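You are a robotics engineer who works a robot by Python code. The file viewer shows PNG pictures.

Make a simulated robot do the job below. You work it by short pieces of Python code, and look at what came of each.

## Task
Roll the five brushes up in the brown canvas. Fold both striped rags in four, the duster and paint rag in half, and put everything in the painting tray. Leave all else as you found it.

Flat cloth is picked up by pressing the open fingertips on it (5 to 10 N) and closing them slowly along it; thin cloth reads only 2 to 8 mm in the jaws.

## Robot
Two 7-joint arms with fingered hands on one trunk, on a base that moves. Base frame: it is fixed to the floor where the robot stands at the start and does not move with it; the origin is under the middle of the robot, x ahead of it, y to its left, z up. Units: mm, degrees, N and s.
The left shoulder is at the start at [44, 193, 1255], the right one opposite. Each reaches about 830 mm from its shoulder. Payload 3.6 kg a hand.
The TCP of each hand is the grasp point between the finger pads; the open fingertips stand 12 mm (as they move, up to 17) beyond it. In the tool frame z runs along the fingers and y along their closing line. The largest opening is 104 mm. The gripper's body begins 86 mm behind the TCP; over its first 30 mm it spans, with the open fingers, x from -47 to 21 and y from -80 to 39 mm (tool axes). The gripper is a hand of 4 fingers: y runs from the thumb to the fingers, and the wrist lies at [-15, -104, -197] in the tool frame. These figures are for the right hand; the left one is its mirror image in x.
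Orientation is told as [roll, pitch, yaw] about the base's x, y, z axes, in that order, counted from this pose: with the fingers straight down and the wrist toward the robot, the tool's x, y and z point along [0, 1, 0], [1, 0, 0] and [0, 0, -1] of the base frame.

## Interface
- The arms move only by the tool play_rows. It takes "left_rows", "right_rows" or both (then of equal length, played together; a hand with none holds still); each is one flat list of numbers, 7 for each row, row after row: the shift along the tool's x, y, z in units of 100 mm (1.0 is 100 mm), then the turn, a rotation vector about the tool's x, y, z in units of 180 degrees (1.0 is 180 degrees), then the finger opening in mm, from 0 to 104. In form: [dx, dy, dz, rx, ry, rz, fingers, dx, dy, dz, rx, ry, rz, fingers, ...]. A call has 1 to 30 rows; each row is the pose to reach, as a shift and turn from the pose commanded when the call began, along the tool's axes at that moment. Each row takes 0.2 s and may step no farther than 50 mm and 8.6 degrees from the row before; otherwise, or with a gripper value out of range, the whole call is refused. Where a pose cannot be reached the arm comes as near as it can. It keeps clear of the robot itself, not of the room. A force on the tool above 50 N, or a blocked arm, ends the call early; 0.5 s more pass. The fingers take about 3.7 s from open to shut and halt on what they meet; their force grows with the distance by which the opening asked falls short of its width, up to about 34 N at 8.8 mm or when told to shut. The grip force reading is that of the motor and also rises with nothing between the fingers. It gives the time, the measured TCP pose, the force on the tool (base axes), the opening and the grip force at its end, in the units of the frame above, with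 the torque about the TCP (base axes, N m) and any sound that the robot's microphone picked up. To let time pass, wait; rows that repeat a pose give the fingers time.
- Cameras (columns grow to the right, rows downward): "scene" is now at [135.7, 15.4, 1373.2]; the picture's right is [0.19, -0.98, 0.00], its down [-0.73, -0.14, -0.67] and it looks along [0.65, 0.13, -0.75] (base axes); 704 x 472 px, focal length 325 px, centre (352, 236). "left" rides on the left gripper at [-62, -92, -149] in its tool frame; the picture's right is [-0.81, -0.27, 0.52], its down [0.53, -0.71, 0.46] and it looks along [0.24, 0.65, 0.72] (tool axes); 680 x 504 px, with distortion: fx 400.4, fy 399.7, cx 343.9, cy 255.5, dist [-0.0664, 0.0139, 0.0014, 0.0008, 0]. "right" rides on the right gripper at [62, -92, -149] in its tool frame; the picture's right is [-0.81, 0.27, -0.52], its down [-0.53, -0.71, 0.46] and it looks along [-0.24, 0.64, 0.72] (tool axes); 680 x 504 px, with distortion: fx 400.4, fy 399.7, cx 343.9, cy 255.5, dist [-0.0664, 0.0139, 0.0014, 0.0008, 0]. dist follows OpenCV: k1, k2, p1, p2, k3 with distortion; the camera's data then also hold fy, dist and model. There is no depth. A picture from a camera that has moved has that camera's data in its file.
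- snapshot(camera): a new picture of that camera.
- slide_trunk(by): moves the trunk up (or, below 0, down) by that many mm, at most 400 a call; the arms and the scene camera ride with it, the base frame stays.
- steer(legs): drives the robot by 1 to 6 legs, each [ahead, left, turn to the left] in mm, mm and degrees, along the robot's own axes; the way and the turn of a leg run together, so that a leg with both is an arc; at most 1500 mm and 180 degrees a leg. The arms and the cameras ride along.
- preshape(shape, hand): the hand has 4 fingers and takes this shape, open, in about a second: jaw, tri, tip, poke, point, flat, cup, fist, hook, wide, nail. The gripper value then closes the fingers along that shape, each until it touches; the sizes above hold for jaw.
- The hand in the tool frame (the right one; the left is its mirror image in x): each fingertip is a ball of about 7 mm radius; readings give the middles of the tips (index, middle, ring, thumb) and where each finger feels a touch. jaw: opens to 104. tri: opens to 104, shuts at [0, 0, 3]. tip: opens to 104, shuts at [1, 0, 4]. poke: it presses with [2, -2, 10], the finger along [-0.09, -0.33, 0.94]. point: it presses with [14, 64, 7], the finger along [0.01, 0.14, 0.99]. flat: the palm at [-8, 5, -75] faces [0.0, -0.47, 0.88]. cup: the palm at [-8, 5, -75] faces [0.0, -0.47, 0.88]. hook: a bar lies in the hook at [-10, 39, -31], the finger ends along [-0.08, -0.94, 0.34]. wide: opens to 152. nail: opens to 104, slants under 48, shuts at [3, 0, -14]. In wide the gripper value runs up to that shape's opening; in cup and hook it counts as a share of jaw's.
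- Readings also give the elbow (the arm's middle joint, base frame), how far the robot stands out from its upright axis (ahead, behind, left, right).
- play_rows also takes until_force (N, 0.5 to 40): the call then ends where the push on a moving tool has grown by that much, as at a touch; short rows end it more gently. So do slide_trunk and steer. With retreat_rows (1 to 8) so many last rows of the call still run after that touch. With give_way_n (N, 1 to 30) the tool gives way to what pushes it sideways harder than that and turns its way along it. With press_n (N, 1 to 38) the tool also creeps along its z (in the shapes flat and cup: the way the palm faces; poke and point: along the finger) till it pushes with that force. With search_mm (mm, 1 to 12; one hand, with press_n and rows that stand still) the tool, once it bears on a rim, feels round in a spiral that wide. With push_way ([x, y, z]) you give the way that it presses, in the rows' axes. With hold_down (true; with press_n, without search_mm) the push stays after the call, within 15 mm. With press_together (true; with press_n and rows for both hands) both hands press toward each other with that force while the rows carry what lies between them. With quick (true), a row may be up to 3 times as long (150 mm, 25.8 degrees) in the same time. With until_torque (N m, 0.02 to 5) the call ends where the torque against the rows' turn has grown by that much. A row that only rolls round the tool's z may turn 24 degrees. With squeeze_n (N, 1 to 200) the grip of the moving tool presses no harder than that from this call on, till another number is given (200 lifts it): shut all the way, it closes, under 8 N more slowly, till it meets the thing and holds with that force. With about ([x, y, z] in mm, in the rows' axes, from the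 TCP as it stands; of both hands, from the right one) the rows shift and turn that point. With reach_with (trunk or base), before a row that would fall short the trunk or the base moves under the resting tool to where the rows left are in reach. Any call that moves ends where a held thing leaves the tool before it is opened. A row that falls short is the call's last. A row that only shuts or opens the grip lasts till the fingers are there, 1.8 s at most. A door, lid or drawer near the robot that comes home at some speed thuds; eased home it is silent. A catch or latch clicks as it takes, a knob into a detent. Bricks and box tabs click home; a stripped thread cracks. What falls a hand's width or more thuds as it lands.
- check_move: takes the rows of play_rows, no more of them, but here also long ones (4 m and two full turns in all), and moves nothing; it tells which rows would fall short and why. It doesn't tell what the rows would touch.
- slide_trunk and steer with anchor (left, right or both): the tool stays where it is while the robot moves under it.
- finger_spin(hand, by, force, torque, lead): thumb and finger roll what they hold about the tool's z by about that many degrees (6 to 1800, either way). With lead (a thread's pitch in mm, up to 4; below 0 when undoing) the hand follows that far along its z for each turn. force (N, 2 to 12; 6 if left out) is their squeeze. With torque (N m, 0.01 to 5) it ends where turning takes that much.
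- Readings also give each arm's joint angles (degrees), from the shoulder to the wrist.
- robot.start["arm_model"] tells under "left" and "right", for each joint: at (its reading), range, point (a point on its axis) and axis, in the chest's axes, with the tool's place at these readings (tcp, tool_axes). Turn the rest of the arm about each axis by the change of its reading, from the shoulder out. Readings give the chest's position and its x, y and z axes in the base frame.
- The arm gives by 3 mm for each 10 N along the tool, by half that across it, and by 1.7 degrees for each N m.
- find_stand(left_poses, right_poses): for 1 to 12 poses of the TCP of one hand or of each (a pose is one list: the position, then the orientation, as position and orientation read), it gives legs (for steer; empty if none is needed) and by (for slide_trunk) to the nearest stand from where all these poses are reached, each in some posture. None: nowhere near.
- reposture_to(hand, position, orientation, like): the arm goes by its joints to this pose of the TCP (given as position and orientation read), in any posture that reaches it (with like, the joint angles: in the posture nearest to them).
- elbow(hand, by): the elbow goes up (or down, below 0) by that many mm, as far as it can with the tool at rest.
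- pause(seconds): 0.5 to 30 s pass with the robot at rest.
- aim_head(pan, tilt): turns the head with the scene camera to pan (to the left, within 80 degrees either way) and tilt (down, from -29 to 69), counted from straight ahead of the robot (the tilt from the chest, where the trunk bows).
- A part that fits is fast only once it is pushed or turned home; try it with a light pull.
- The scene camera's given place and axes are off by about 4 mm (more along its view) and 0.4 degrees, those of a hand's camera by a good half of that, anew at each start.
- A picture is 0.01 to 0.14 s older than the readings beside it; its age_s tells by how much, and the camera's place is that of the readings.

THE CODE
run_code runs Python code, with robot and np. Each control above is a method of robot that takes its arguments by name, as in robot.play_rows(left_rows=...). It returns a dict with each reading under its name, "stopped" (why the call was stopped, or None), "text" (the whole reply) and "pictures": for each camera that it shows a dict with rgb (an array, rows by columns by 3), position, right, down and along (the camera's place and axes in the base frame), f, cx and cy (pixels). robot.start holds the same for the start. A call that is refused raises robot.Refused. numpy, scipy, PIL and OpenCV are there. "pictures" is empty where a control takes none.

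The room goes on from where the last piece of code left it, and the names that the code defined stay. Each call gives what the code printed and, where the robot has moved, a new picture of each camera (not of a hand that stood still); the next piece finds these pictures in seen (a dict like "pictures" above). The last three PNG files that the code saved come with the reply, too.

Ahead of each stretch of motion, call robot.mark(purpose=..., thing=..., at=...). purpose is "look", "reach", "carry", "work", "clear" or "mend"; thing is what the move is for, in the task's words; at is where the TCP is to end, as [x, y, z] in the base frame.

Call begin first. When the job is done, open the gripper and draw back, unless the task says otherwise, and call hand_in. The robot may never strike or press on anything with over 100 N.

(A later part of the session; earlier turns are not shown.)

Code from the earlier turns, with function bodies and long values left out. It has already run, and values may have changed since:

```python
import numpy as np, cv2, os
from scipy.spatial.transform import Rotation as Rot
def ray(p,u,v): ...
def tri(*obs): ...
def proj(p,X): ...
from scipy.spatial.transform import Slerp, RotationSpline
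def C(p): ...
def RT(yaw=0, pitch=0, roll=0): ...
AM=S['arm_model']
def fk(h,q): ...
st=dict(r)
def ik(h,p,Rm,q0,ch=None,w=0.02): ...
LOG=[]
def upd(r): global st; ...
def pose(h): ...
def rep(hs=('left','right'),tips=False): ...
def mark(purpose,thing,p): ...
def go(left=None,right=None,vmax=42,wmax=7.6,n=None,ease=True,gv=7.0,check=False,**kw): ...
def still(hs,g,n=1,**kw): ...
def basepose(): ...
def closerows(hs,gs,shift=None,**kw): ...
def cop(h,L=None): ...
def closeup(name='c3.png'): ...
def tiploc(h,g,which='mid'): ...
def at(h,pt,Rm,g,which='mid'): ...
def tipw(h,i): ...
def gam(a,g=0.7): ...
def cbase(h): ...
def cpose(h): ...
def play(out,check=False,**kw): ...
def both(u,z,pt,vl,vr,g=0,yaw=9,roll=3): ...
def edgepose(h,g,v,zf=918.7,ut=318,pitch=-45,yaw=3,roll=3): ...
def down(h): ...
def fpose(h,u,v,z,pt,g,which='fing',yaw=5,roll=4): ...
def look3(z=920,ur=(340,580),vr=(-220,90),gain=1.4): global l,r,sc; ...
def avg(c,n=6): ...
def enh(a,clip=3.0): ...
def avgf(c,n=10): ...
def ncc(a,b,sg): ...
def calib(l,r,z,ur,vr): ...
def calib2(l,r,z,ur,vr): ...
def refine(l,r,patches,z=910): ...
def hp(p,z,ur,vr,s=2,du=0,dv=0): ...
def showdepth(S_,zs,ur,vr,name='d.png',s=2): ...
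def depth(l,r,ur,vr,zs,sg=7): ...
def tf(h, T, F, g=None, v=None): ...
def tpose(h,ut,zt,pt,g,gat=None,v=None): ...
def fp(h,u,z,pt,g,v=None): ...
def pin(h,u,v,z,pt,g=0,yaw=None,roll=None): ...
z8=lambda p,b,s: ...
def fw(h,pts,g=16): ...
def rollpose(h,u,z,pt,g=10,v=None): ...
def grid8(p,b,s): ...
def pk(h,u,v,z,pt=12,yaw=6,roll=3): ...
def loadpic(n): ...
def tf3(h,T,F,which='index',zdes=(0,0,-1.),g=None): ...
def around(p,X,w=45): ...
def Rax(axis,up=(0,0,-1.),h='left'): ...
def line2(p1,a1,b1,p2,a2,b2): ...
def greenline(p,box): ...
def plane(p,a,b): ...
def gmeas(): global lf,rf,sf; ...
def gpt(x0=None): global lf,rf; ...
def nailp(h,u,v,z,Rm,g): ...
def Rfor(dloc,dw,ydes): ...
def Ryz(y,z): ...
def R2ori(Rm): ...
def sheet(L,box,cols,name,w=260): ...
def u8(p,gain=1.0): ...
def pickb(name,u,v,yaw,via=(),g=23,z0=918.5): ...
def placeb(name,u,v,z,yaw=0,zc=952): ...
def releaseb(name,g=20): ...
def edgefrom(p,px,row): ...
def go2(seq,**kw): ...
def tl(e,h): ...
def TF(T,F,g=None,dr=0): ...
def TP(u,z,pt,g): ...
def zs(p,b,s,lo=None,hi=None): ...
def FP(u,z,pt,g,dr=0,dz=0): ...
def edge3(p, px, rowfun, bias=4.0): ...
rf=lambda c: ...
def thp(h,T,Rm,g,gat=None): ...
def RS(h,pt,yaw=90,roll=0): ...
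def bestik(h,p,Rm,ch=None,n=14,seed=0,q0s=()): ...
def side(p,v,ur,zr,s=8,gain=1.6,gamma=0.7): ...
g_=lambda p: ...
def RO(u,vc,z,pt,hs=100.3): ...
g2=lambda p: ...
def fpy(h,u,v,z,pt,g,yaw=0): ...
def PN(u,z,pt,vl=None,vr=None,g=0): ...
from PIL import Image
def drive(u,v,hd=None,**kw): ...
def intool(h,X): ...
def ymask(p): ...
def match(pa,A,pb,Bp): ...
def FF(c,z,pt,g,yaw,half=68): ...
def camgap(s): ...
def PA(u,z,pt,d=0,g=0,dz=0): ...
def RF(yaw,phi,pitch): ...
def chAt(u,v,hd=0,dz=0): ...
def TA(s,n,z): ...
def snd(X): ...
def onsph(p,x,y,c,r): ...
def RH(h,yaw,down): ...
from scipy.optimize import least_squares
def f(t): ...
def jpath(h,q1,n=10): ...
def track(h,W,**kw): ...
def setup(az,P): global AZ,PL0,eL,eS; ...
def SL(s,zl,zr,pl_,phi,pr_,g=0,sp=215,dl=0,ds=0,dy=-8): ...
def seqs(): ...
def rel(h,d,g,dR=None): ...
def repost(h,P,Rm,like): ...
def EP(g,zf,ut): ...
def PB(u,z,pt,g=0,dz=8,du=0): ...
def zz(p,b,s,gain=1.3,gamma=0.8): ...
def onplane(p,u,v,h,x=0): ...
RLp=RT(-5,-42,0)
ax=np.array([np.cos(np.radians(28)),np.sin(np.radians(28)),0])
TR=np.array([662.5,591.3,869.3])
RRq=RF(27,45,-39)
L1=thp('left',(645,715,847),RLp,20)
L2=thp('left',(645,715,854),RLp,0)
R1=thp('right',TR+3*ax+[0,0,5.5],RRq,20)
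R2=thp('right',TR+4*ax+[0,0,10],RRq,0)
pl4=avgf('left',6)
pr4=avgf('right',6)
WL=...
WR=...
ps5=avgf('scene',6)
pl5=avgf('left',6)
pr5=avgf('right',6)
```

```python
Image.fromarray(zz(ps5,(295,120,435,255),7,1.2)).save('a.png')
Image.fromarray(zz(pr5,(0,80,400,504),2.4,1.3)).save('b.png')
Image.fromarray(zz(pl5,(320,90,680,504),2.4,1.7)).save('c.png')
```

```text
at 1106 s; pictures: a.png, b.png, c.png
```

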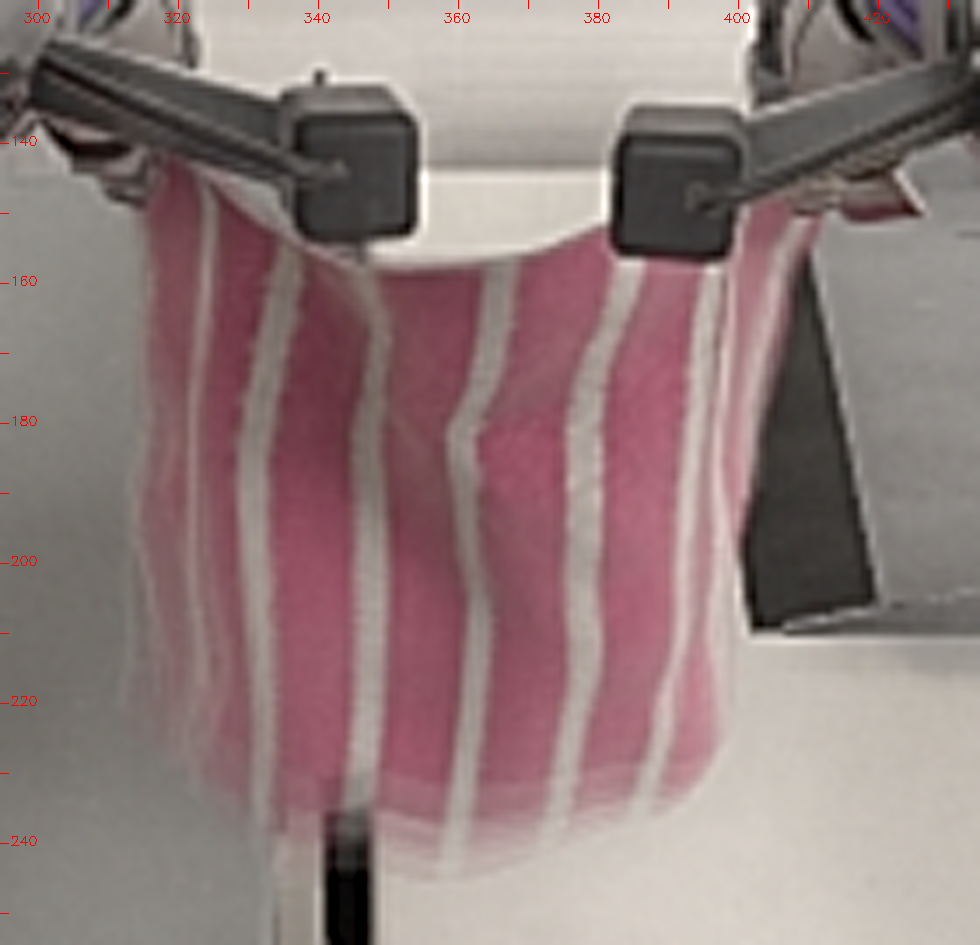

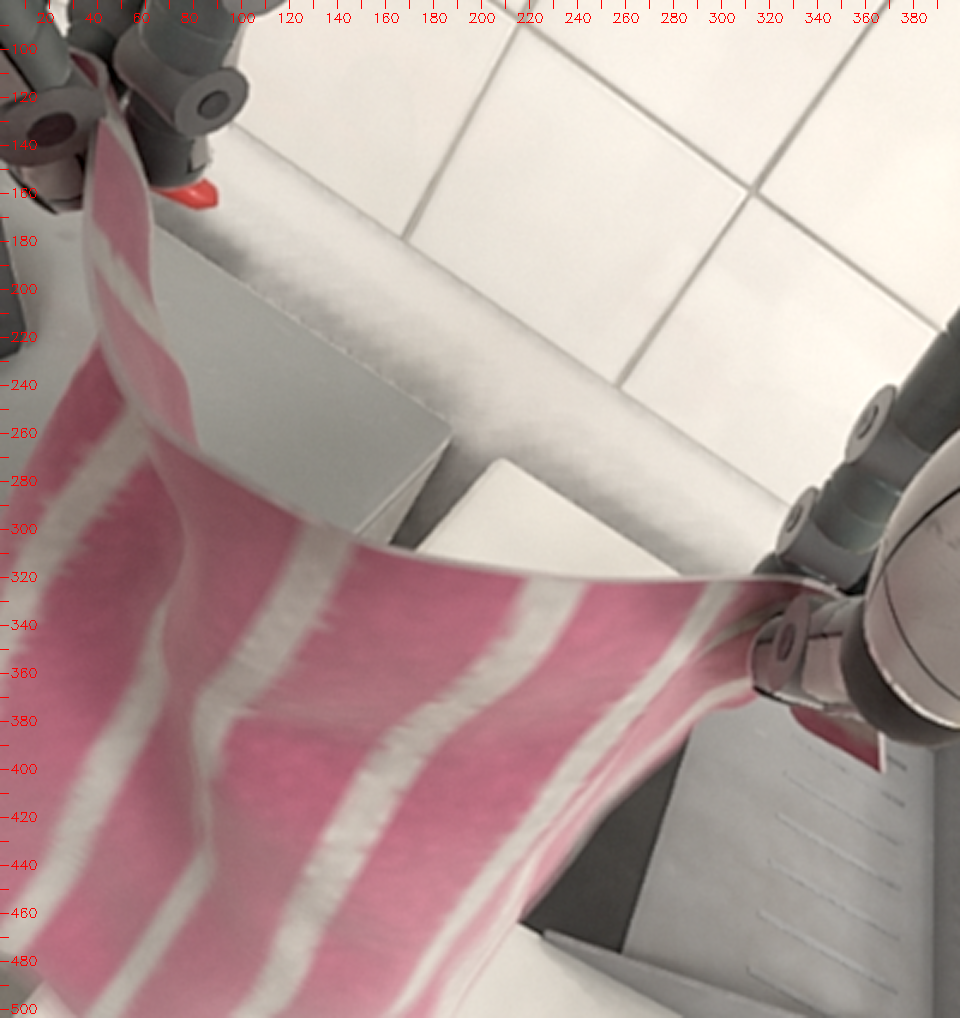

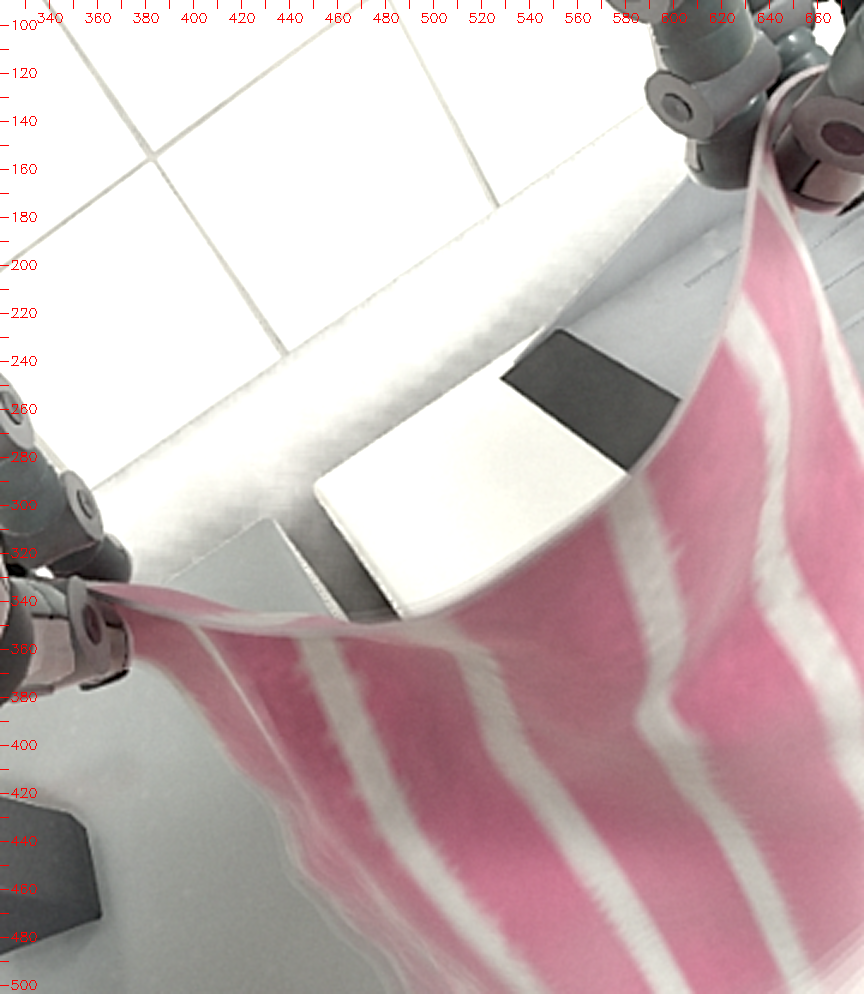

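```python
pts=[tri((pr5,*a),(pl5,*b)) for a,b in(((38,186),(445,353)),((57,250),(498,349)),((137,301),(578,292)),((232,320),(626,222)),((300,320),(636,160)))]
for x in pts: print(x)
P=np.array([x[0] for x in pts]);print(np.linalg.norm(np.diff(P,axis=0),axis=1))
pL,RL=pose('left');pR,RR=pose('right')
cL=pL+RL@[0,-3,3.5];cR_=pR+RR@[0,-3,3.5];print(cL,cR_,np.linalg.norm(P[0]-cL),np.linalg.norm(P[-1]-cR_))
print('B corner',tri((pr5,367,401),(ps5,426,150.5)))
print(proj(pr5,cL),proj(pl5,cR_))
```

```text
(array([ 501.6,  717. , 1138.5]), [3.9, 3.9])
(array([ 500.8,  704.2, 1126.4]), [1.7, 1.7])
(array([ 498.6,  676.7, 1129.8]), [1.0, 1.0])
(array([ 510.3,  651.2, 1132.2]), [1.6, 1.6])
(array([ 528.5,  630.7, 1134.7]), [0.8, 0.8])
[17.63207305 27.79658252 28.15848007 27.52707758]
[ 559.01852951  755.07100613 1114.69170289] [ 558.82558369  606.51576885 1113.38473026] 72.89117950713923 44.25899667557856
B corner (array([ 541.7,  581.9, 1109.6]), [0.4, 0.4])
[[ 43.98578763 147.57927705]] [[644.92127731 150.28917435]]
at 1106 s; pictures: none, as the robot has not moved
```

```python
so=np.array([r['stands out'] for r in LOG if 'stands out' in r]);print(so.min(0),robot.start.get('stands out'))
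print(robot.start['text'][:1500])
def setup2(az,P):
    global eL2,eS2,PR0,AZ2
    AZ2=az;eL2=np.array([np.cos(np.radians(az)),np.sin(np.radians(az)),0]);eS2=np.array([eL2[1],-eL2[0],0]);PR0=np.array([P[0],P[1],0.])
def SM(s,z,pt,g=0,sp=182,dl=0,dz=0,ds=0,toe=5):
    return dict(right=(PR0+s*eS2+dl*eL2+[0,0,z],RT(AZ2-90+toe,pt,0),g),left=(PR0+(s+ds)*eS2+(sp+dl)*eL2+[0,0,z+dz],RT(AZ2-90-toe,pt,0),g))
def seq2(): return [SM(-6,1119,-24),SM(-8,1085,-22),SM(18,1058,-20),SM(48,1027,-20),SM(80,994,-20),SM(104,967,-22),SM(70,932,-28),SM(40,898,-33),SM(14,873,-37)]
def evalb(bu,bv,hd,verbose=False):
    ch=chAt(bu,bv,hd);res={}
    for h in('left','right'):
        q=np.array(st[h+'_joint angles'],float);rg=np.array(AM[h]['range']);p0,R0_=pose(h)
        cu,cv,chd=basepose();Q=Rot.from_euler('z',hd-chd,degrees=True).as_matrix()
        p0=Q@(p0-[cu,cv,0])+[bu,bv,0];R0_=Q@R0_;m=99;emax=0;zmin=9999
        for w in seq2():
            P_,Q_,_=w[h];n=int(max(np.linalg.norm(P_-p0)/50,1))+1;sl=Slerp([0,1],Rot.from_matrix([R0_,Q_]))
            for k in np.linspace(0,1,n+1)[1:]:
                q,e,el=ik(h,p0+k*(P_-p0),sl(k).as_matrix(),q,ch);emax=max(emax,e);m=min(m,np.minimum(q-rg[:,0],rg[:,1]-q).min());zmin=min(zmin,el[2])
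            if verbose: print(h,P_.round(),q.astype(int).tolist(),e,el)
            p0,R0_=P_,Q_
        res[h]=(round(m),emax,zmin)
    return res
setup2(18,(400,470))
for b in[(0,700,-25),(0,700,-35),(0,760,-35),(-30,760,-35),(-30,760,-45),(-30,820,-45),(20,700,-20),(20,650,-20)]:
    print(b,evalb(*b))
```

```text
[330. 260. 260. 260.] [590.0, 260.0, 490.0, 510.0]
clock: 0.0
left_position: [512.2, 200.9, 1130.0]
left_orientation: [-0.1, 0.0, 0.0]
left_force: [0.0, 0.0, 0.0]
left_moment: [0.0, 0.0, 0.0]
left_gripper_width: 103.6
left_grip_force: 0.1
left_shape: jaw
left_fingertips: [[-6.3, 58.4, 3.3], [11.7, 59.2, 3.5], [28.1, 60.2, 0.4], [-0.8, -58.9, 2.0]]
left_joint angles: [84.8, 49.1, -44.7, 115.2, 54.8, -97.6, 48.3]
left_elbow: [254.0, 415.0, 1184.0]
right_position: [322.0, -427.6, 1035.6]
right_orientation: [0.1, 0.0, -0.1]
right_force: [0.0, 0.0, 0.0]
right_moment: [0.0, 0.0, 0.0]
right_gripper_width: 103.6
right_grip_force: 0.1
right_shape: jaw
right_fingertips: [[6.3, 57.8, 2.9], [-11.0, 59.3, 3.9], [-28.4, 59.0, 0.1], [-0.6, -59.1, 1.7]]
right_joint angles: [-4.7, 46.4, 51.2, 130.5, 64.3, -90.9, 3.7]
right_elbow: [-18.0, -434.0, 1065.0]
trunk travel left (down, up): [-480.0, 56.0]
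robot x, y, heading: [0.2, 2.4, -0.2]
stands out: [590.0, 260.0, 490.0, 510.0]
chest position: [25.5, 0.0, 1261.2]
chest axes: [[0.9461, 0.0, -0.324], [0.0, 1.0, 0.0], [0.324, 0.0, 0.9461]]
head pan, tilt: [11.1, 48.2]
(0, 700, -25) {'left': (19, 0, np.float64(1095.0)), 'right': (2, 0, np.float64(1023.0))}
(0, 700, -35) {'left': (28, 0, np.float64(1060.0)), 'right': (2, 0, np.float64(1038.0))}
(0, 760, -35) {'left': (22, 0, np.float64(1079.0)), 'right': (4, 0, np.float64(1036.0))}
(-30, 760, -35) {'left': (9, 15.5, np.float64(1100.0)), 'right': (8, 0, np.float64(1055.0))}
(-30, 760, -45) {'left': (26, 0, np.float64(1075.0)), 'right': (2, 0, np.float64(1060.0))}
(-30, 820, -45) {'left': (9, 16.7, np.float64(1097.0)), 'right': (5, 0, np.float64(1063.0))}
(20, 700, -20) {'left': (19, 0, np.float64(1090.0)), 'right': (2, 0, np.float64(1010.0))}
(20, 650, -20) {'left': (28, 0, np.float64(1071.0)), 'right': (2, 0.4, np.float64(1014.0))}
at 1106 s; pictures: none, as the robot has not moved
```

```python
print(AM['right']['range']);print(AM['left']['range'])
print(evalb(-20,740,-35,True))
```

```text
[[-66.0, 170.0], [-23.0, 147.0], [-147.0, 147.0], [2.0, 144.0], [-164.0, 164.0], [-115.0, 115.0], [-172.0, 172.0]]
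[[-66.0, 170.0], [-23.0, 147.0], [-147.0, 147.0], [2.0, 144.0], [-164.0, 164.0], [-115.0, 115.0], [-172.0, 172.0]]
left [ 571.  532. 1119.] [54, 32, -21, 81, 70, -62, -28] 0.0 [ 359.  897. 1145.]
left [ 571.  534. 1085.] [52, 31, -22, 80, 69, -61, -30] 0.0 [ 353.  897. 1135.]
left [ 579.  509. 1058.] [55, 27, -24, 71, 67, -59, -33] 0.0 [ 354.  869. 1138.]
left [ 588.  481. 1027.] [58, 21, -26, 60, 67, -54, -40] 0.0 [ 350.  836. 1141.]
left [598. 450. 994.] [63, 14, -26, 42, 70, -49, -51] 0.0 [ 347.  793. 1156.]
left [605. 427. 967.] [73, 6, -19, 11, 79, -43, -77] 1.4 [ 346.  740. 1206.]
left [595. 460. 932.] [70, 7, -9, 4, 89, -46, -98] 6.7 [ 349.  755. 1194.]
left [585. 488. 898.] [65, 10, -1, 4, 95, -50, -111] 6.9 [ 346.  777. 1166.]
left [577. 513. 873.] [60, 11, 4, 4, 99, -53, -119] 4.3 [ 341.  794. 1146.]
right [ 398.  476. 1119.] [47, -14, -46, 94, -44, -110, 55] 0.0 [  94.  540. 1094.]
right [ 398.  478. 1085.] [44, -14, -46, 93, -42, -107, 58] 0.0 [  83.  543. 1082.]
right [ 406.  453. 1058.] [43, -12, -43, 89, -39, -102, 60] 0.0 [  77.  534. 1078.]
right [ 415.  424. 1027.] [43, -9, -41, 84, -37, -96, 63] 0.0 [  70.  522. 1075.]
right [425. 394. 994.] [44, -7, -40, 77, -36, -89, 66] 0.0 [  67.  510. 1075.]
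right [432. 371. 967.] [44, -6, -40, 71, -37, -82, 70] 0.0 [  65.  503. 1076.]
right [422. 403. 932.] [39, -7, -46, 68, -46, -81, 80] 0.0 [  49.  524. 1058.]
right [412. 432. 898.] [36, -9, -52, 62, -54, -81, 90] 0.0 [  43.  544. 1051.]
right [404. 457. 873.] [35, -12, -56, 54, -59, -81, 99] 0.0 [  44.  563. 1049.]
{'left': (2, 7.6, np.float64(1104.0)), 'right': (5, 0, np.float64(1049.0))}
at 1106 s; pictures: none, as the robot has not moved
```

```python
def ik2(h,p,Rm,q0,ch):
    cp,cR=ch;rg=np.array(AM[h]['range']);q0=np.clip(q0,rg[:,0]+2.1,rg[:,1]-2.1)
    def f(q):
        t,Rr,_=fk(h,q);m=np.minimum(q-rg[:,0],rg[:,1]-q)
        return np.r_[cR@t+cp-p,Rot.from_matrix((cR@Rr)@Rm.T).as_rotvec()*200,0.015*(q-q0),0.04*np.maximum(0,35-m)]
    s=least_squares(f,q0,bounds=(rg[:,0]+2,rg[:,1]-2),max_nfev=25,xtol=1e-3,ftol=1e-3)
    return s.x,float(np.linalg.norm(s.fun[:6])),(fk(h,s.x)[2]@cR.T+cp)[3]
def evalb(bu,bv,hd,dz=0,verbose=False,seq=None):
    ch=chAt(bu,bv,hd,dz);res={}
    for h in('left','right'):
        q=np.array(st[h+'_joint angles'],float);rg=np.array(AM[h]['range']);m=99;emax=0;jm=0
        for w in (seq or seq2()):
            P_,Q_,_=w[h];q,e,el=ik2(h,P_,Q_,q,ch);emax=max(emax,e);mm=np.minimum(q-rg[:,0],rg[:,1]-q)
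            if mm.min()<m: m=mm.min();jm=int(mm.argmin())+1
            if verbose: print(h,P_.round(),q.astype(int).tolist(),round(e,1),el.round())
        res[h]=(round(m),jm,round(emax,1))
    return res
import time;t0=time.time()
for az in(15,25):
    setup2(az,(395,470))
    sq=[seq2()[i] for i in(0,3,5,8)]
    for hd in(-15,-30,-45):
        for bv in(600,660,720):
            print(az,hd,bv,[evalb(bu,bv,hd,0,seq=sq) for bu in(0,40)])
print(time.time()-t0)
```

```text
15 -15 600 [{'left': (9, 4, 5.7), 'right': (2, 6, 23.9)}, {'left': (30, 2, 0.1), 'right': (2, 2, 23.2)}]
15 -15 660 [{'left': (9, 4, 13.4), 'right': (2, 2, 0.0)}, {'left': (23, 2, 0.1), 'right': (2, 2, 0.1)}]
15 -15 720 [{'left': (9, 4, 34.0), 'right': (5, 2, 0.0)}, {'left': (9, 4, 9.0), 'right': (6, 6, 0.0)}]
15 -30 600 [{'left': (39, 6, 0.1), 'right': (2, 2, 35.9)}, {'left': (36, 6, 0.0), 'right': (2, 6, 32.3)}]
15 -30 660 [{'left': (35, 2, 0.0), 'right': (2, 6, 10.6)}, {'left': (37, 2, 0.0), 'right': (2, 6, 8.4)}]
15 -30 720 [{'left': (20, 4, 0.1), 'right': (5, 6, 0.0)}, {'left': (33, 2, 0.0), 'right': (5, 2, 0.0)}]
15 -45 600 [{'left': (31, 6, 0.0), 'right': (2, 2, 49.4)}, {'left': (31, 4, 0.1), 'right': (2, 2, 42.7)}]
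15 -45 660 [{'left': (34, 6, 0.1), 'right': (2, 2, 23.7)}, {'left': (34, 4, 0.0), 'right': (2, 2, 18.9)}]
15 -45 720 [{'left': (38, 2, 0.0), 'right': (2, 6, 0.0)}, {'left': (36, 2, 0.0), 'right': (2, 6, 0.0)}]
25 -15 600 [{'left': (33, 2, 0.1), 'right': (2, 6, 2.9)}, {'left': (36, 2, 0.0), 'right': (2, 2, 3.4)}]
25 -15 660 [{'left': (25, 2, 0.0), 'right': (4, 2, 0.0)}, {'left': (30, 2, 0.0), 'right': (3, 2, 0.0)}]
25 -15 720 [{'left': (9, 4, 8.2), 'right': (9, 2, 0.0)}, {'left': (23, 2, 0.0), 'right': (2, 2, 0.0)}]
25 -30 600 [{'left': (39, 2, 0.0), 'right': (2, 6, 13.9)}, {'left': (30, 4, 0.0), 'right': (2, 6, 11.7)}]
25 -30 660 [{'left': (37, 2, 0.1), 'right': (2, 2, 0.0)}, {'left': (33, 4, 0.0), 'right': (2, 2, 0.0)}]
25 -30 720 [{'left': (34, 2, 0.0), 'right': (8, 6, 0.0)}, {'left': (38, 4, 0.0), 'right': (9, 2, 0.0)}]
25 -45 600 [{'left': (30, 4, 0.0), 'right': (2, 6, 26.3)}, {'left': (21, 4, 0.0), 'right': (2, 2, 21.4)}]
25 -45 660 [{'left': (32, 4, 0.0), 'right': (2, 6, 0.9)}, {'left': (22, 4, 0.0), 'right': (2, 6, 0.0)}]
25 -45 720 [{'left': (36, 4, 0.0), 'right': (2, 6, 0.4)}, {'left': (26, 4, 0.0), 'right': (7, 6, 0.0)}]
6.382554292678833
at 1106 s; pictures: none, as the robot has not moved
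```

```python
def SM(s,z,pt,g=0,sp=182,dl=0,dz=0,ds=0,toe=14,toeL=3,pr=None):
    return dict(right=(PR0+s*eS2+dl*eL2+[0,0,z],RT(AZ2-90+toe,pt if pr is None else pr,0),g),left=(PR0+(s+ds)*eS2+(sp+dl)*eL2+[0,0,z+dz],RT(AZ2-90-toeL,pt,0),g))
def seq2(): return [SM(-6,1105,-26,pr=-30),SM(-8,1080,-26,pr=-30),SM(18,1052,-24,pr=-28),SM(48,1021,-24,pr=-26),SM(80,988,-24),SM(104,962,-25),SM(70,930,-30),SM(40,898,-34),SM(14,873,-38)]
for az in(20,26):
    setup2(az,(400,470))
    sq=[seq2()[i] for i in(0,3,5,8)]
    for hd in(-25,-35,-45):
        for bv in(700,750,800):
            print(az,hd,bv,[evalb(bu,bv,hd,0,seq=sq) for bu in(-20,10,40)])
```

```text
20 -25 700 [{'left': (10, 4, 2.8), 'right': (13, 2, 0.0)}, {'left': (30, 2, 0.0), 'right': (13, 2, 0.0)}, {'left': (32, 2, 0.0), 'right': (13, 2, 0.0)}]
20 -25 750 [{'left': (9, 4, 21.5), 'right': (16, 6, 0.0)}, {'left': (10, 4, 2.4), 'right': (16, 6, 0.0)}, {'left': (26, 2, 0.0), 'right': (16, 6, 0.0)}]
20 -25 800 [{'left': (9, 4, 43.9), 'right': (20, 6, 0.0)}, {'left': (9, 4, 25.0), 'right': (19, 6, 0.0)}, {'left': (10, 4, 6.6), 'right': (19, 6, 0.0)}]
20 -35 700 [{'left': (36, 2, 0.1), 'right': (10, 2, 0.0)}, {'left': (39, 2, 0.0), 'right': (11, 2, 0.0)}, {'left': (38, 4, 0.0), 'right': (12, 2, 0.0)}]
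20 -35 750 [{'left': (23, 4, 0.1), 'right': (16, 2, 0.1)}, {'left': (34, 2, 0.0), 'right': (16, 6, 0.0)}, {'left': (38, 2, 0.0), 'right': (16, 6, 0.0)}]
20 -35 800 [{'left': (10, 4, 17.8), 'right': (21, 6, 0.0)}, {'left': (16, 4, 0.2), 'right': (20, 6, 0.0)}, {'left': (30, 2, 0.0), 'right': (20, 6, 0.0)}]
20 -45 700 [{'left': (40, 2, 0.0), 'right': (9, 2, 0.0)}, {'left': (37, 2, 0.0), 'right': (9, 2, 0.0)}, {'left': (31, 4, 0.0), 'right': (10, 2, 0.1)}]
20 -45 750 [{'left': (38, 2, 0.0), 'right': (13, 2, 0.0)}, {'left': (39, 2, 0.0), 'right': (14, 2, 0.1)}, {'left': (35, 4, 0.1), 'right': (16, 6, 0.0)}]
20 -45 800 [{'left': (29, 4, 0.0), 'right': (18, 2, 0.0)}, {'left': (38, 2, 0.0), 'right': (19, 2, 0.0)}, {'left': (40, 2, 0.0), 'right': (20, 2, 0.0)}]
26 -25 700 [{'left': (30, 2, 0.0), 'right': (16, 2, 0.0)}, {'left': (33, 2, 0.0), 'right': (16, 6, 0.0)}, {'left': (38, 2, 0.1), 'right': (16, 2, 0.0)}]
26 -25 750 [{'left': (9, 4, 4.9), 'right': (19, 6, 0.0)}, {'left': (27, 2, 0.0), 'right': (18, 6, 0.0)}, {'left': (31, 2, 0.1), 'right': (16, 4, 0.0)}]
26 -25 800 [{'left': (9, 4, 26.9), 'right': (23, 6, 0.0)}, {'left': (2, 4, 12.2), 'right': (22, 6, 0.0)}, {'left': (22, 2, 0.1), 'right': (16, 4, 0.0)}]
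26 -35 700 [{'left': (38, 2, 0.0), 'right': (14, 2, 0.0)}, {'left': (38, 4, 0.0), 'right': (15, 2, 0.0)}, {'left': (31, 4, 0.0), 'right': (16, 2, 0.0)}]
26 -35 750 [{'left': (35, 2, 0.1), 'right': (19, 2, 0.0)}, {'left': (38, 2, 0.0), 'right': (19, 6, 0.0)}, {'left': (36, 4, 0.1), 'right': (19, 6, 0.0)}]
26 -35 800 [{'left': (12, 4, 0.7), 'right': (24, 6, 0.0)}, {'left': (32, 2, 0.1), 'right': (23, 6, 0.0)}, {'left': (35, 2, 0.1), 'right': (22, 6, 0.0)}]
26 -45 700 [{'left': (38, 4, 0.0), 'right': (12, 2, 0.0)}, {'left': (31, 4, 0.0), 'right': (12, 2, 0.0)}, {'left': (24, 4, 0.0), 'right': (13, 2, 0.0)}]
26 -45 750 [{'left': (39, 2, 0.0), 'right': (17, 2, 0.0)}, {'left': (35, 4, 0.1), 'right': (19, 2, 0.1)}, {'left': (28, 4, 0.1), 'right': (19, 2, 0.0)}]
26 -45 800 [{'left': (38, 2, 0.0), 'right': (21, 2, 0.0)}, {'left': (40, 4, 0.1), 'right': (23, 2, 0.0)}, {'left': (34, 4, 0.1), 'right': (23, 6, 0.0)}]
at 1106 s; pictures: none, as the robot has not moved
```

```python
setup2(22,(400,470))
print(evalb(-5,755,-35,0,True))
mark('carry','pink striped rag',(360,390,1118))
drive(-5,755,-35);rep()
```

```text
left [ 566.  544. 1105.] [46, 30, -18, 91, 58, -58, -17] 0.0 [ 353.  920. 1115.]
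left [ 566.  546. 1080.] [43, 29, -17, 90, 58, -56, -19] 0.0 [ 343.  923. 1104.]
left [ 575.  521. 1052.] [46, 25, -20, 82, 57, -54, -23] 0.0 [ 345.  896. 1105.]
left [ 587.  494. 1021.] [49, 21, -22, 71, 57, -49, -29] 0.0 [ 343.  867. 1107.]
left [599. 464. 988.] [53, 15, -23, 56, 60, -43, -38] 0.0 [ 342.  831. 1117.]
left [608. 442. 962.] [58, 10, -23, 41, 68, -37, -52] 0.0 [ 343.  798. 1134.]
left [595. 473. 930.] [47, 13, -18, 49, 75, -35, -61] 0.0 [ 322.  833. 1094.]
left [584. 501. 898.] [40, 12, -11, 50, 85, -35, -76] 0.0 [ 300.  850. 1070.]
left [574. 525. 873.] [36, 11, -4, 49, 94, -38, -91] 0.0 [ 283.  859. 1055.]
right [ 398.  476. 1105.] [38, -5, -45, 108, -41, -96, 48] 0.0 [  56.  533. 1054.]
right [ 397.  477. 1080.] [36, -3, -47, 106, -41, -94, 51] 0.0 [  44.  531. 1047.]
right [ 407.  453. 1052.] [37, 0, -46, 102, -36, -91, 55] 0.0 [  40.  511. 1050.]
right [ 418.  425. 1021.] [40, 3, -47, 96, -30, -86, 60] 0.0 [  37.  488. 1057.]
right [430. 396. 988.] [43, 7, -49, 88, -24, -81, 66] 0.0 [  38.  464. 1069.]
right [439. 374. 962.] [45, 8, -51, 81, -23, -75, 70] 0.0 [  39.  456. 1074.]
right [426. 405. 930.] [41, 8, -59, 81, -32, -76, 81] 0.0 [  26.  466. 1061.]
right [415. 433. 898.] [40, 7, -67, 77, -38, -77, 91] 0.0 [  22.  478. 1053.]
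right [405. 457. 873.] [39, 5, -74, 71, -44, -80, 99] 0.0 [  24.  493. 1047.]
{'left': (33, 2, 0.0), 'right': (18, 2, 0.0)}
[-67.01055739509783, 37.266408434383635, -35.2] None (np.float64(-5.7), np.float64(751.4), -35.6)
t 1108.1 stopped: None
  left [ 447.2  497.9 1121.5] ypr [-40.6 -23.9  -0.2] w 0.0 gf 16.1 F [ 0.2 -0.9  0.6] q [45, 19, -38, 119, 3, -87, 39] elb [ 328.  856. 1087.]
  right [ 359.8  377.1 1120.2] ypr [-30.8 -24.2   0.3] w 0.0 gf 15.3 F [ 0.4 -0.1  0.1] q [38, 15, -25, 121, 3, -85, 26] elb [ -11.  434. 1060.]
at 1108 s; pictures: scene, right, left
```

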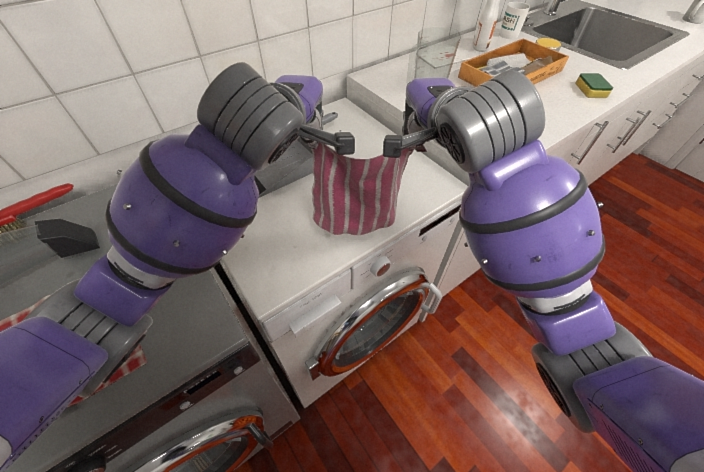

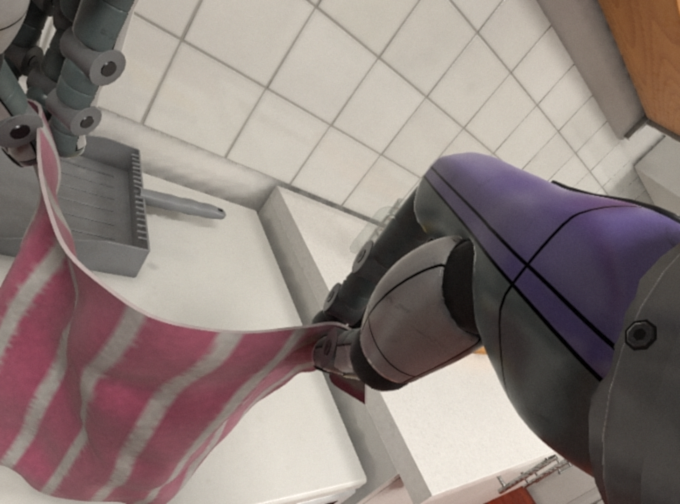

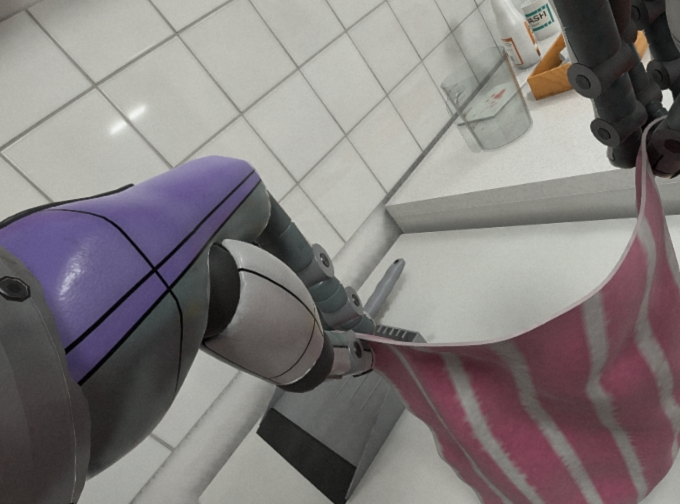

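```python
s0=SM(-6,1103,-26,pr=-29,sp=178);print(camgap(s0))
r=go2([s0],check=True)
if 'every row' in r['text']:
    mark('carry','pink striped rag',s0['right'][0])
    r=go2([s0],vmax=20,wmax=4.5);rep()
    time.sleep(1.5)
    ps6=avgf('scene',3);pl6=avgf('left',3);pr6=avgf('right',3)
```

```text
101.6
6 rows; every row is in reach
left fingertips at the last pose, as now bent (base frame): [[369.0, 681.0, 1101.0], [381.0, 693.0, 1100.0], [393.0, 705.0, 1103.0], [367.0, 694.0, 1095.0]]
right fingertips at the last pose, as now bent (base frame): [[241.0, 575.0, 1101.0], [230.0, 563.0, 1099.0], [217.0, 551.0, 1103.0], [227.0, 577.0, 1096.0]]
t 1113.6 stopped: None
  left [ 562.6  542.1 1102.8] ypr [-71.3 -25.9   0.2] w 0.0 gf 15.8 F [ 0.4 -0.8  0.9] q [49, 40, -30, 94, 63, -50, -10] elb [ 374.  950. 1142.]
  right [ 396.6  475.6 1103.4] ypr [-53.9 -29.   -0.4] w 0.0 gf 15.9 F [ 0.1 -0.4  0.3] q [45, 0, -53, 109, -33, -104, 55] elb [  65.  492. 1072.]
  extra {"left joints allow a turn about the tool's z of": [120.0, -70.0], "right joints allow a turn about the tool's z of": [40.0, -270.0]}
at 1115 s; pictures: scene, right, left
```

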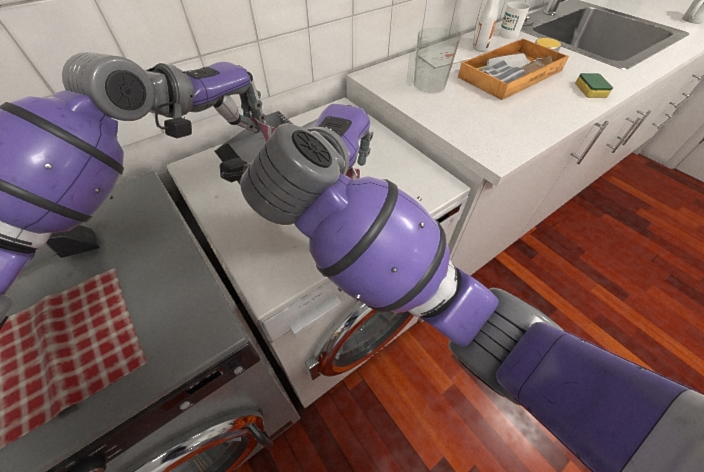

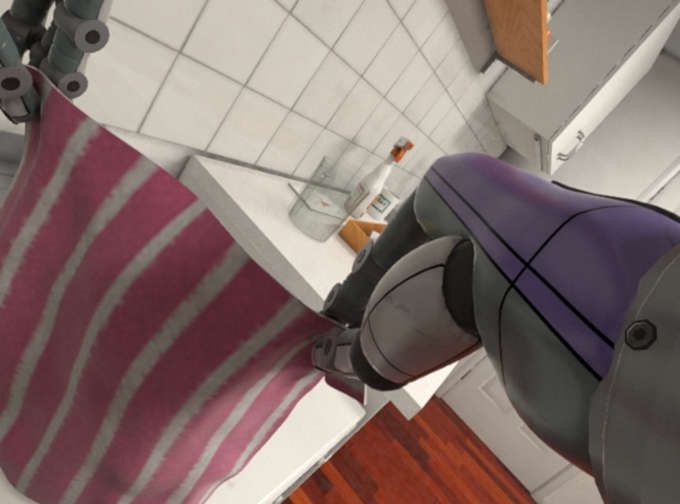

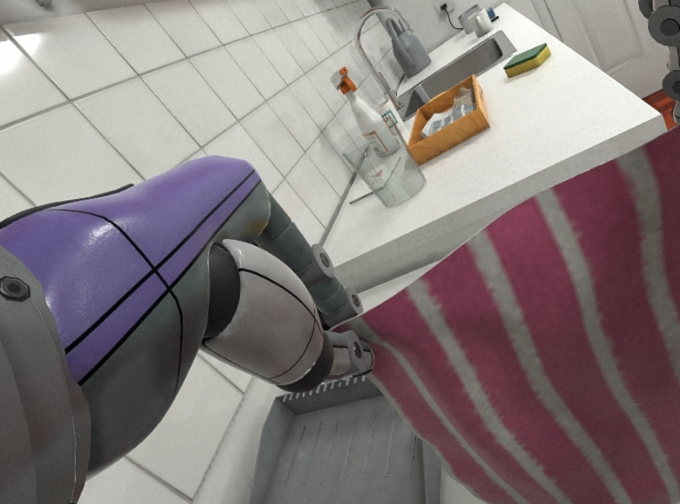

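```python
Image.fromarray(zz(pr6,(0,50,400,504),2.4,1.4)).save('b.png')
Image.fromarray(zz(pl6,(320,90,680,504),2.4,1.8)).save('c.png')
def LS(X): X=np.array(X,float);d=X-PR0;return np.round([d@eL2,d@eS2,X[2]],1)
for nm,a,b in(('3',(92,123),(411,284)),('4',(148,161),(479,235)),('5',(201,203),(544,192)),('6',(243,250),(632,151))):
    X,e=tri((pr6,*a),(pl6,*b));print(nm,LS(X),e)
pL,RL=pose('left');pR,RR=pose('right');print(LS(pL+RL@[0,-3,3.5]),LS(pR+RR@[0,-3,3.5]))
```

```text
3 [ 137.6  -21.2 1115.1] [0.7, 0.7]
4 [ 106.1  -24.1 1118.7] [0.9, 0.9]
5 [  78.4  -23.3 1118.3] [0.9, 0.9]
6 [  51.2  -34.1 1119. ] [0.7, 0.7]
[ 177.8   -7.1 1098.3] [  -1.3   -7.4 1098.9]
at 1115 s; pictures: b.png, c.png
```

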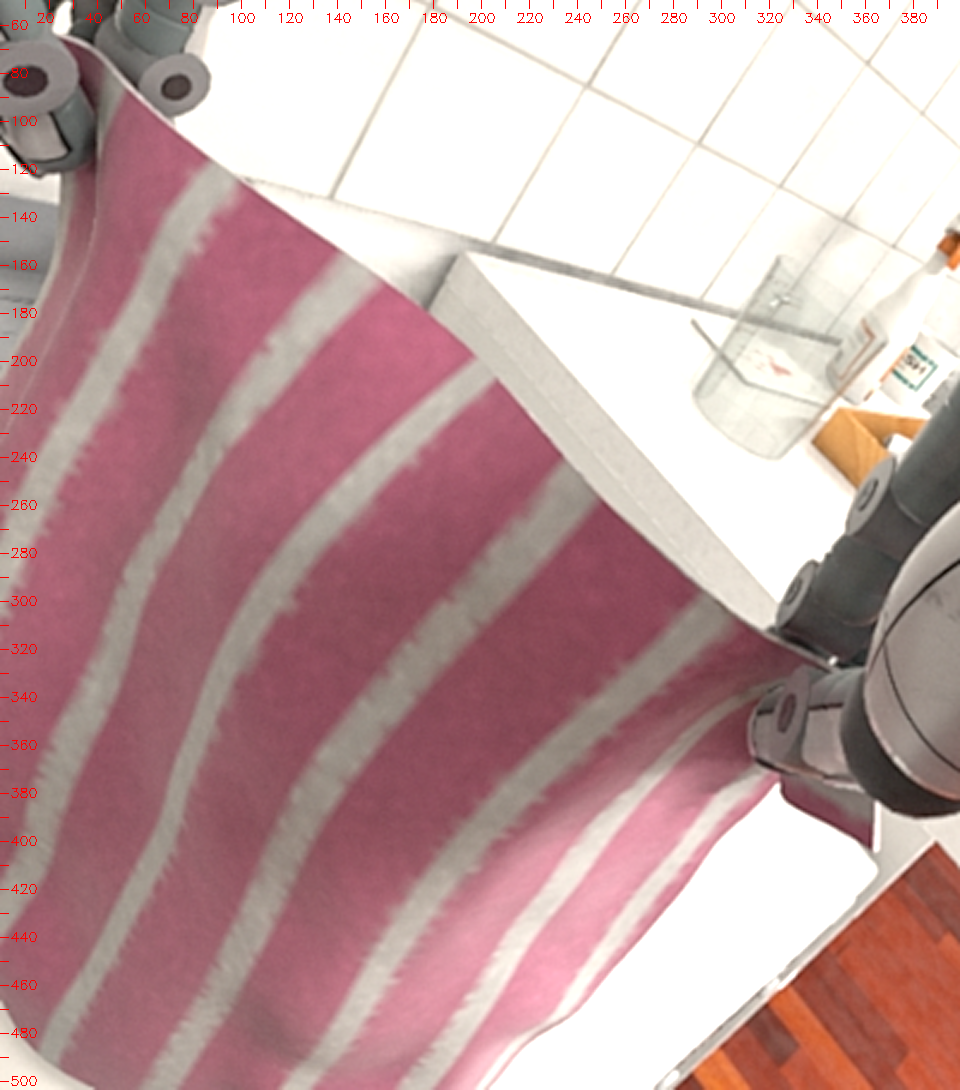

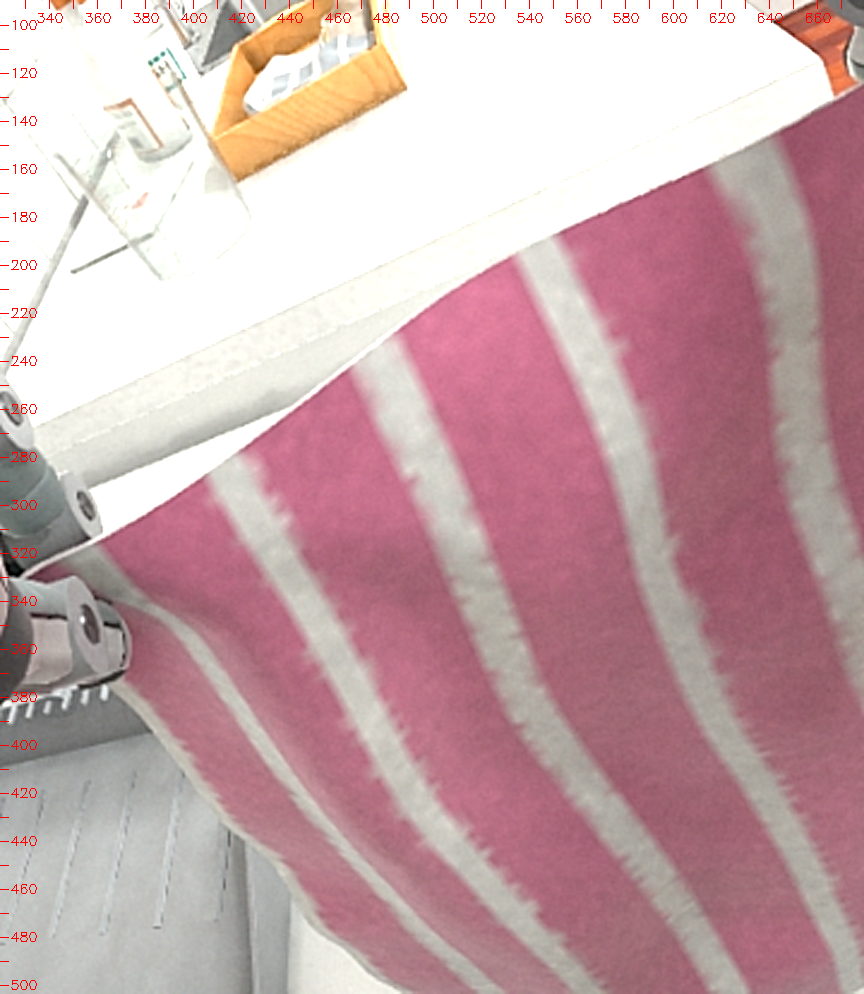

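```python
o,d=ray(pr6,22,492)
for l in(70,78,86):
    t=(l-(o-PR0)@eL2)/(d@eL2);print(l,LS(o+t*d))
K=dict(sp=180,dl=9)
sq=[SM(-8,1077,-26,pr=-29,**K),SM(3,1063,-25,pr=-28,**K),SM(18,1049,-24,pr=-27,**K),SM(48,1018,-24,pr=-26,**K),SM(80,985,-24,**K),SM(102,960,-25,**K)]
r=go2(sq+[SM(70,928,-30,**K),SM(42,897,-34,**K),SM(20,873,-38,**K)],check=True)
```

```text
70 [ 70.  -58.4 959.5]
78 [ 78.  -39.7 920.9]
86 [ 86.  -21.  882.4]
9 rows; every row is in reach
left fingertips at the last pose, as now bent (base frame): [[393.0, 668.0, 872.0], [406.0, 679.0, 870.0], [418.0, 691.0, 873.0], [393.0, 679.0, 864.0]]
right fingertips at the last pose, as now bent (base frame): [[266.0, 562.0, 872.0], [256.0, 550.0, 870.0], [243.0, 539.0, 873.0], [254.0, 563.0, 865.0]]
at 1115 s; pictures: scene
```

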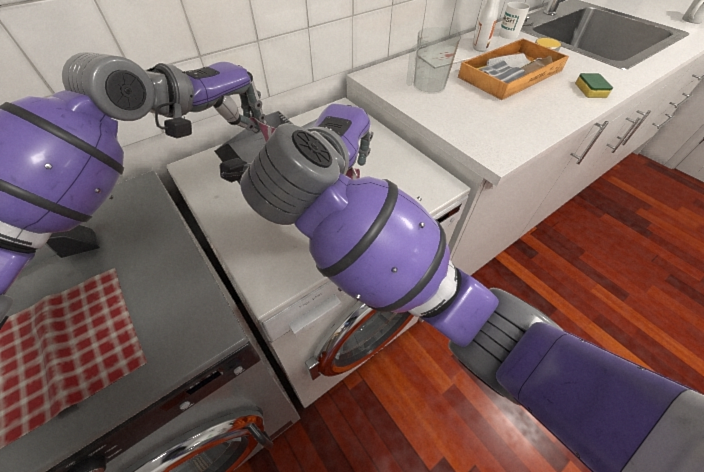

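```python
mark('work','pink striped rag',sq[-1]['right'][0])
r=go2(sq,vmax=12);rep()
ps7=avgf('scene',4);pl7=avgf('left',4);pr7=avgf('right',4)
```

```text
t 1119.0 stopped: None
  left [612.8 446.4 960.5] ypr [-70.8 -25.1  -0.3] w 0.0 gf 15.7 F [-0.1 -0.9  1. ] q [58, 16, -33, 43, 77, -34, -49] elb [ 357.  812. 1136.]
  right [447.9 379.1 959.9] ypr [-54.1 -24.8   0.4] w 0.0 gf 16.2 F [ 0.1 -0.1  0. ] q [43, 5, -48, 80, -27, -73, 68] elb [  45.  474. 1067.]
  extra {"left joints allow a turn about the tool's z of": [10.0, 0.0], "right joints allow a turn about the tool's z of": [70.0, -150.0]}
at 1119 s; pictures: scene, right, left
```

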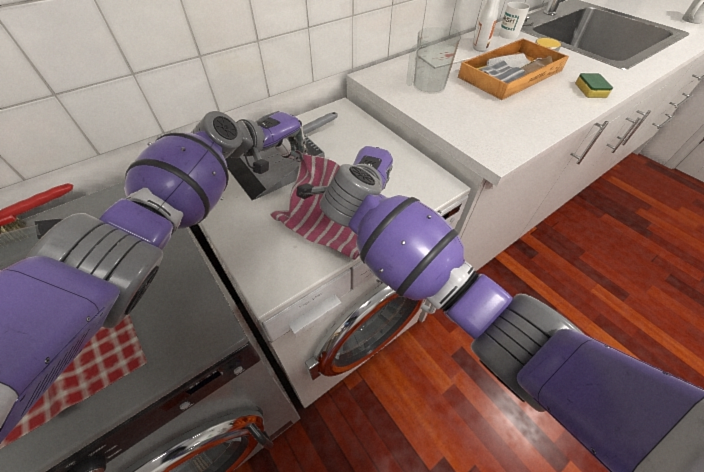

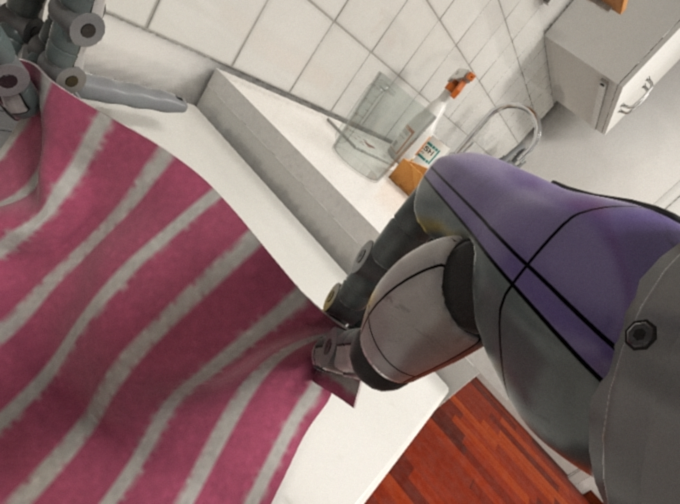

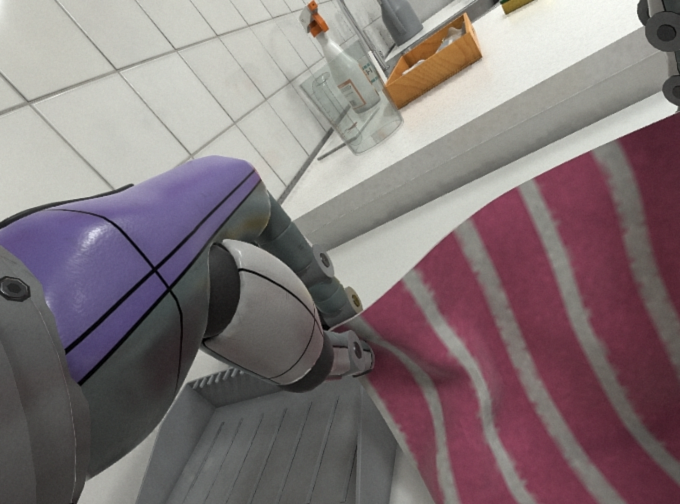

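```python
def orthoLS(p,z,lr,sr,name,s=4,gain=1.2):
    # picture: right = -l ; up = +s
    ls=np.arange(lr[1],lr[0],-1/s);ss=np.arange(sr[1],sr[0],-1/s);Lg,Sg=np.meshgrid(ls,ss)
    X=PR0+Lg.reshape(-1,1)*eL2+Sg.reshape(-1,1)*eS2+[0,0,z];uv=proj(p,X).astype(np.float32)
    a=cv2.remap(p['rgb'].astype(np.float32),uv[:,0].reshape(Lg.shape),uv[:,1].reshape(Lg.shape),cv2.INTER_CUBIC)
    a=np.clip(a*gain,0,255).astype(np.uint8);b=a.copy()
    for l in range(int(np.ceil(lr[0]/20))*20,lr[1],20): cv2.line(b,(int((lr[1]-l)*s),0),(int((lr[1]-l)*s),b.shape[0]),(0,255,255),1)
    for q in range(int(np.ceil(sr[0]/20))*20,sr[1],20): cv2.line(b,(0,int((sr[1]-q)*s)),(b.shape[1],int((sr[1]-q)*s)),(0,255,255),1)
    a=cv2.addWeighted(a,.75,b,.25,0)
    for l in range(int(np.ceil(lr[0]/20))*20,lr[1],20): cv2.putText(a,str(l),(int((lr[1]-l)*s)+2,12),0,.42,(255,0,0),1)
    for q in range(int(np.ceil(sr[0]/20))*20,sr[1],20): cv2.putText(a,str(q),(2,int((sr[1]-q)*s)-2),0,.42,(255,0,0),1)
    Image.fromarray(a).save(name)
orthoLS(ps7,853,(-70,250),(-70,150),'a.png',s=3.4)
Image.fromarray(zz(ps7,(255,140,385,275),7,1.2)).save('b.png')
```

```text
at 1119 s; pictures: a.png, b.png
```

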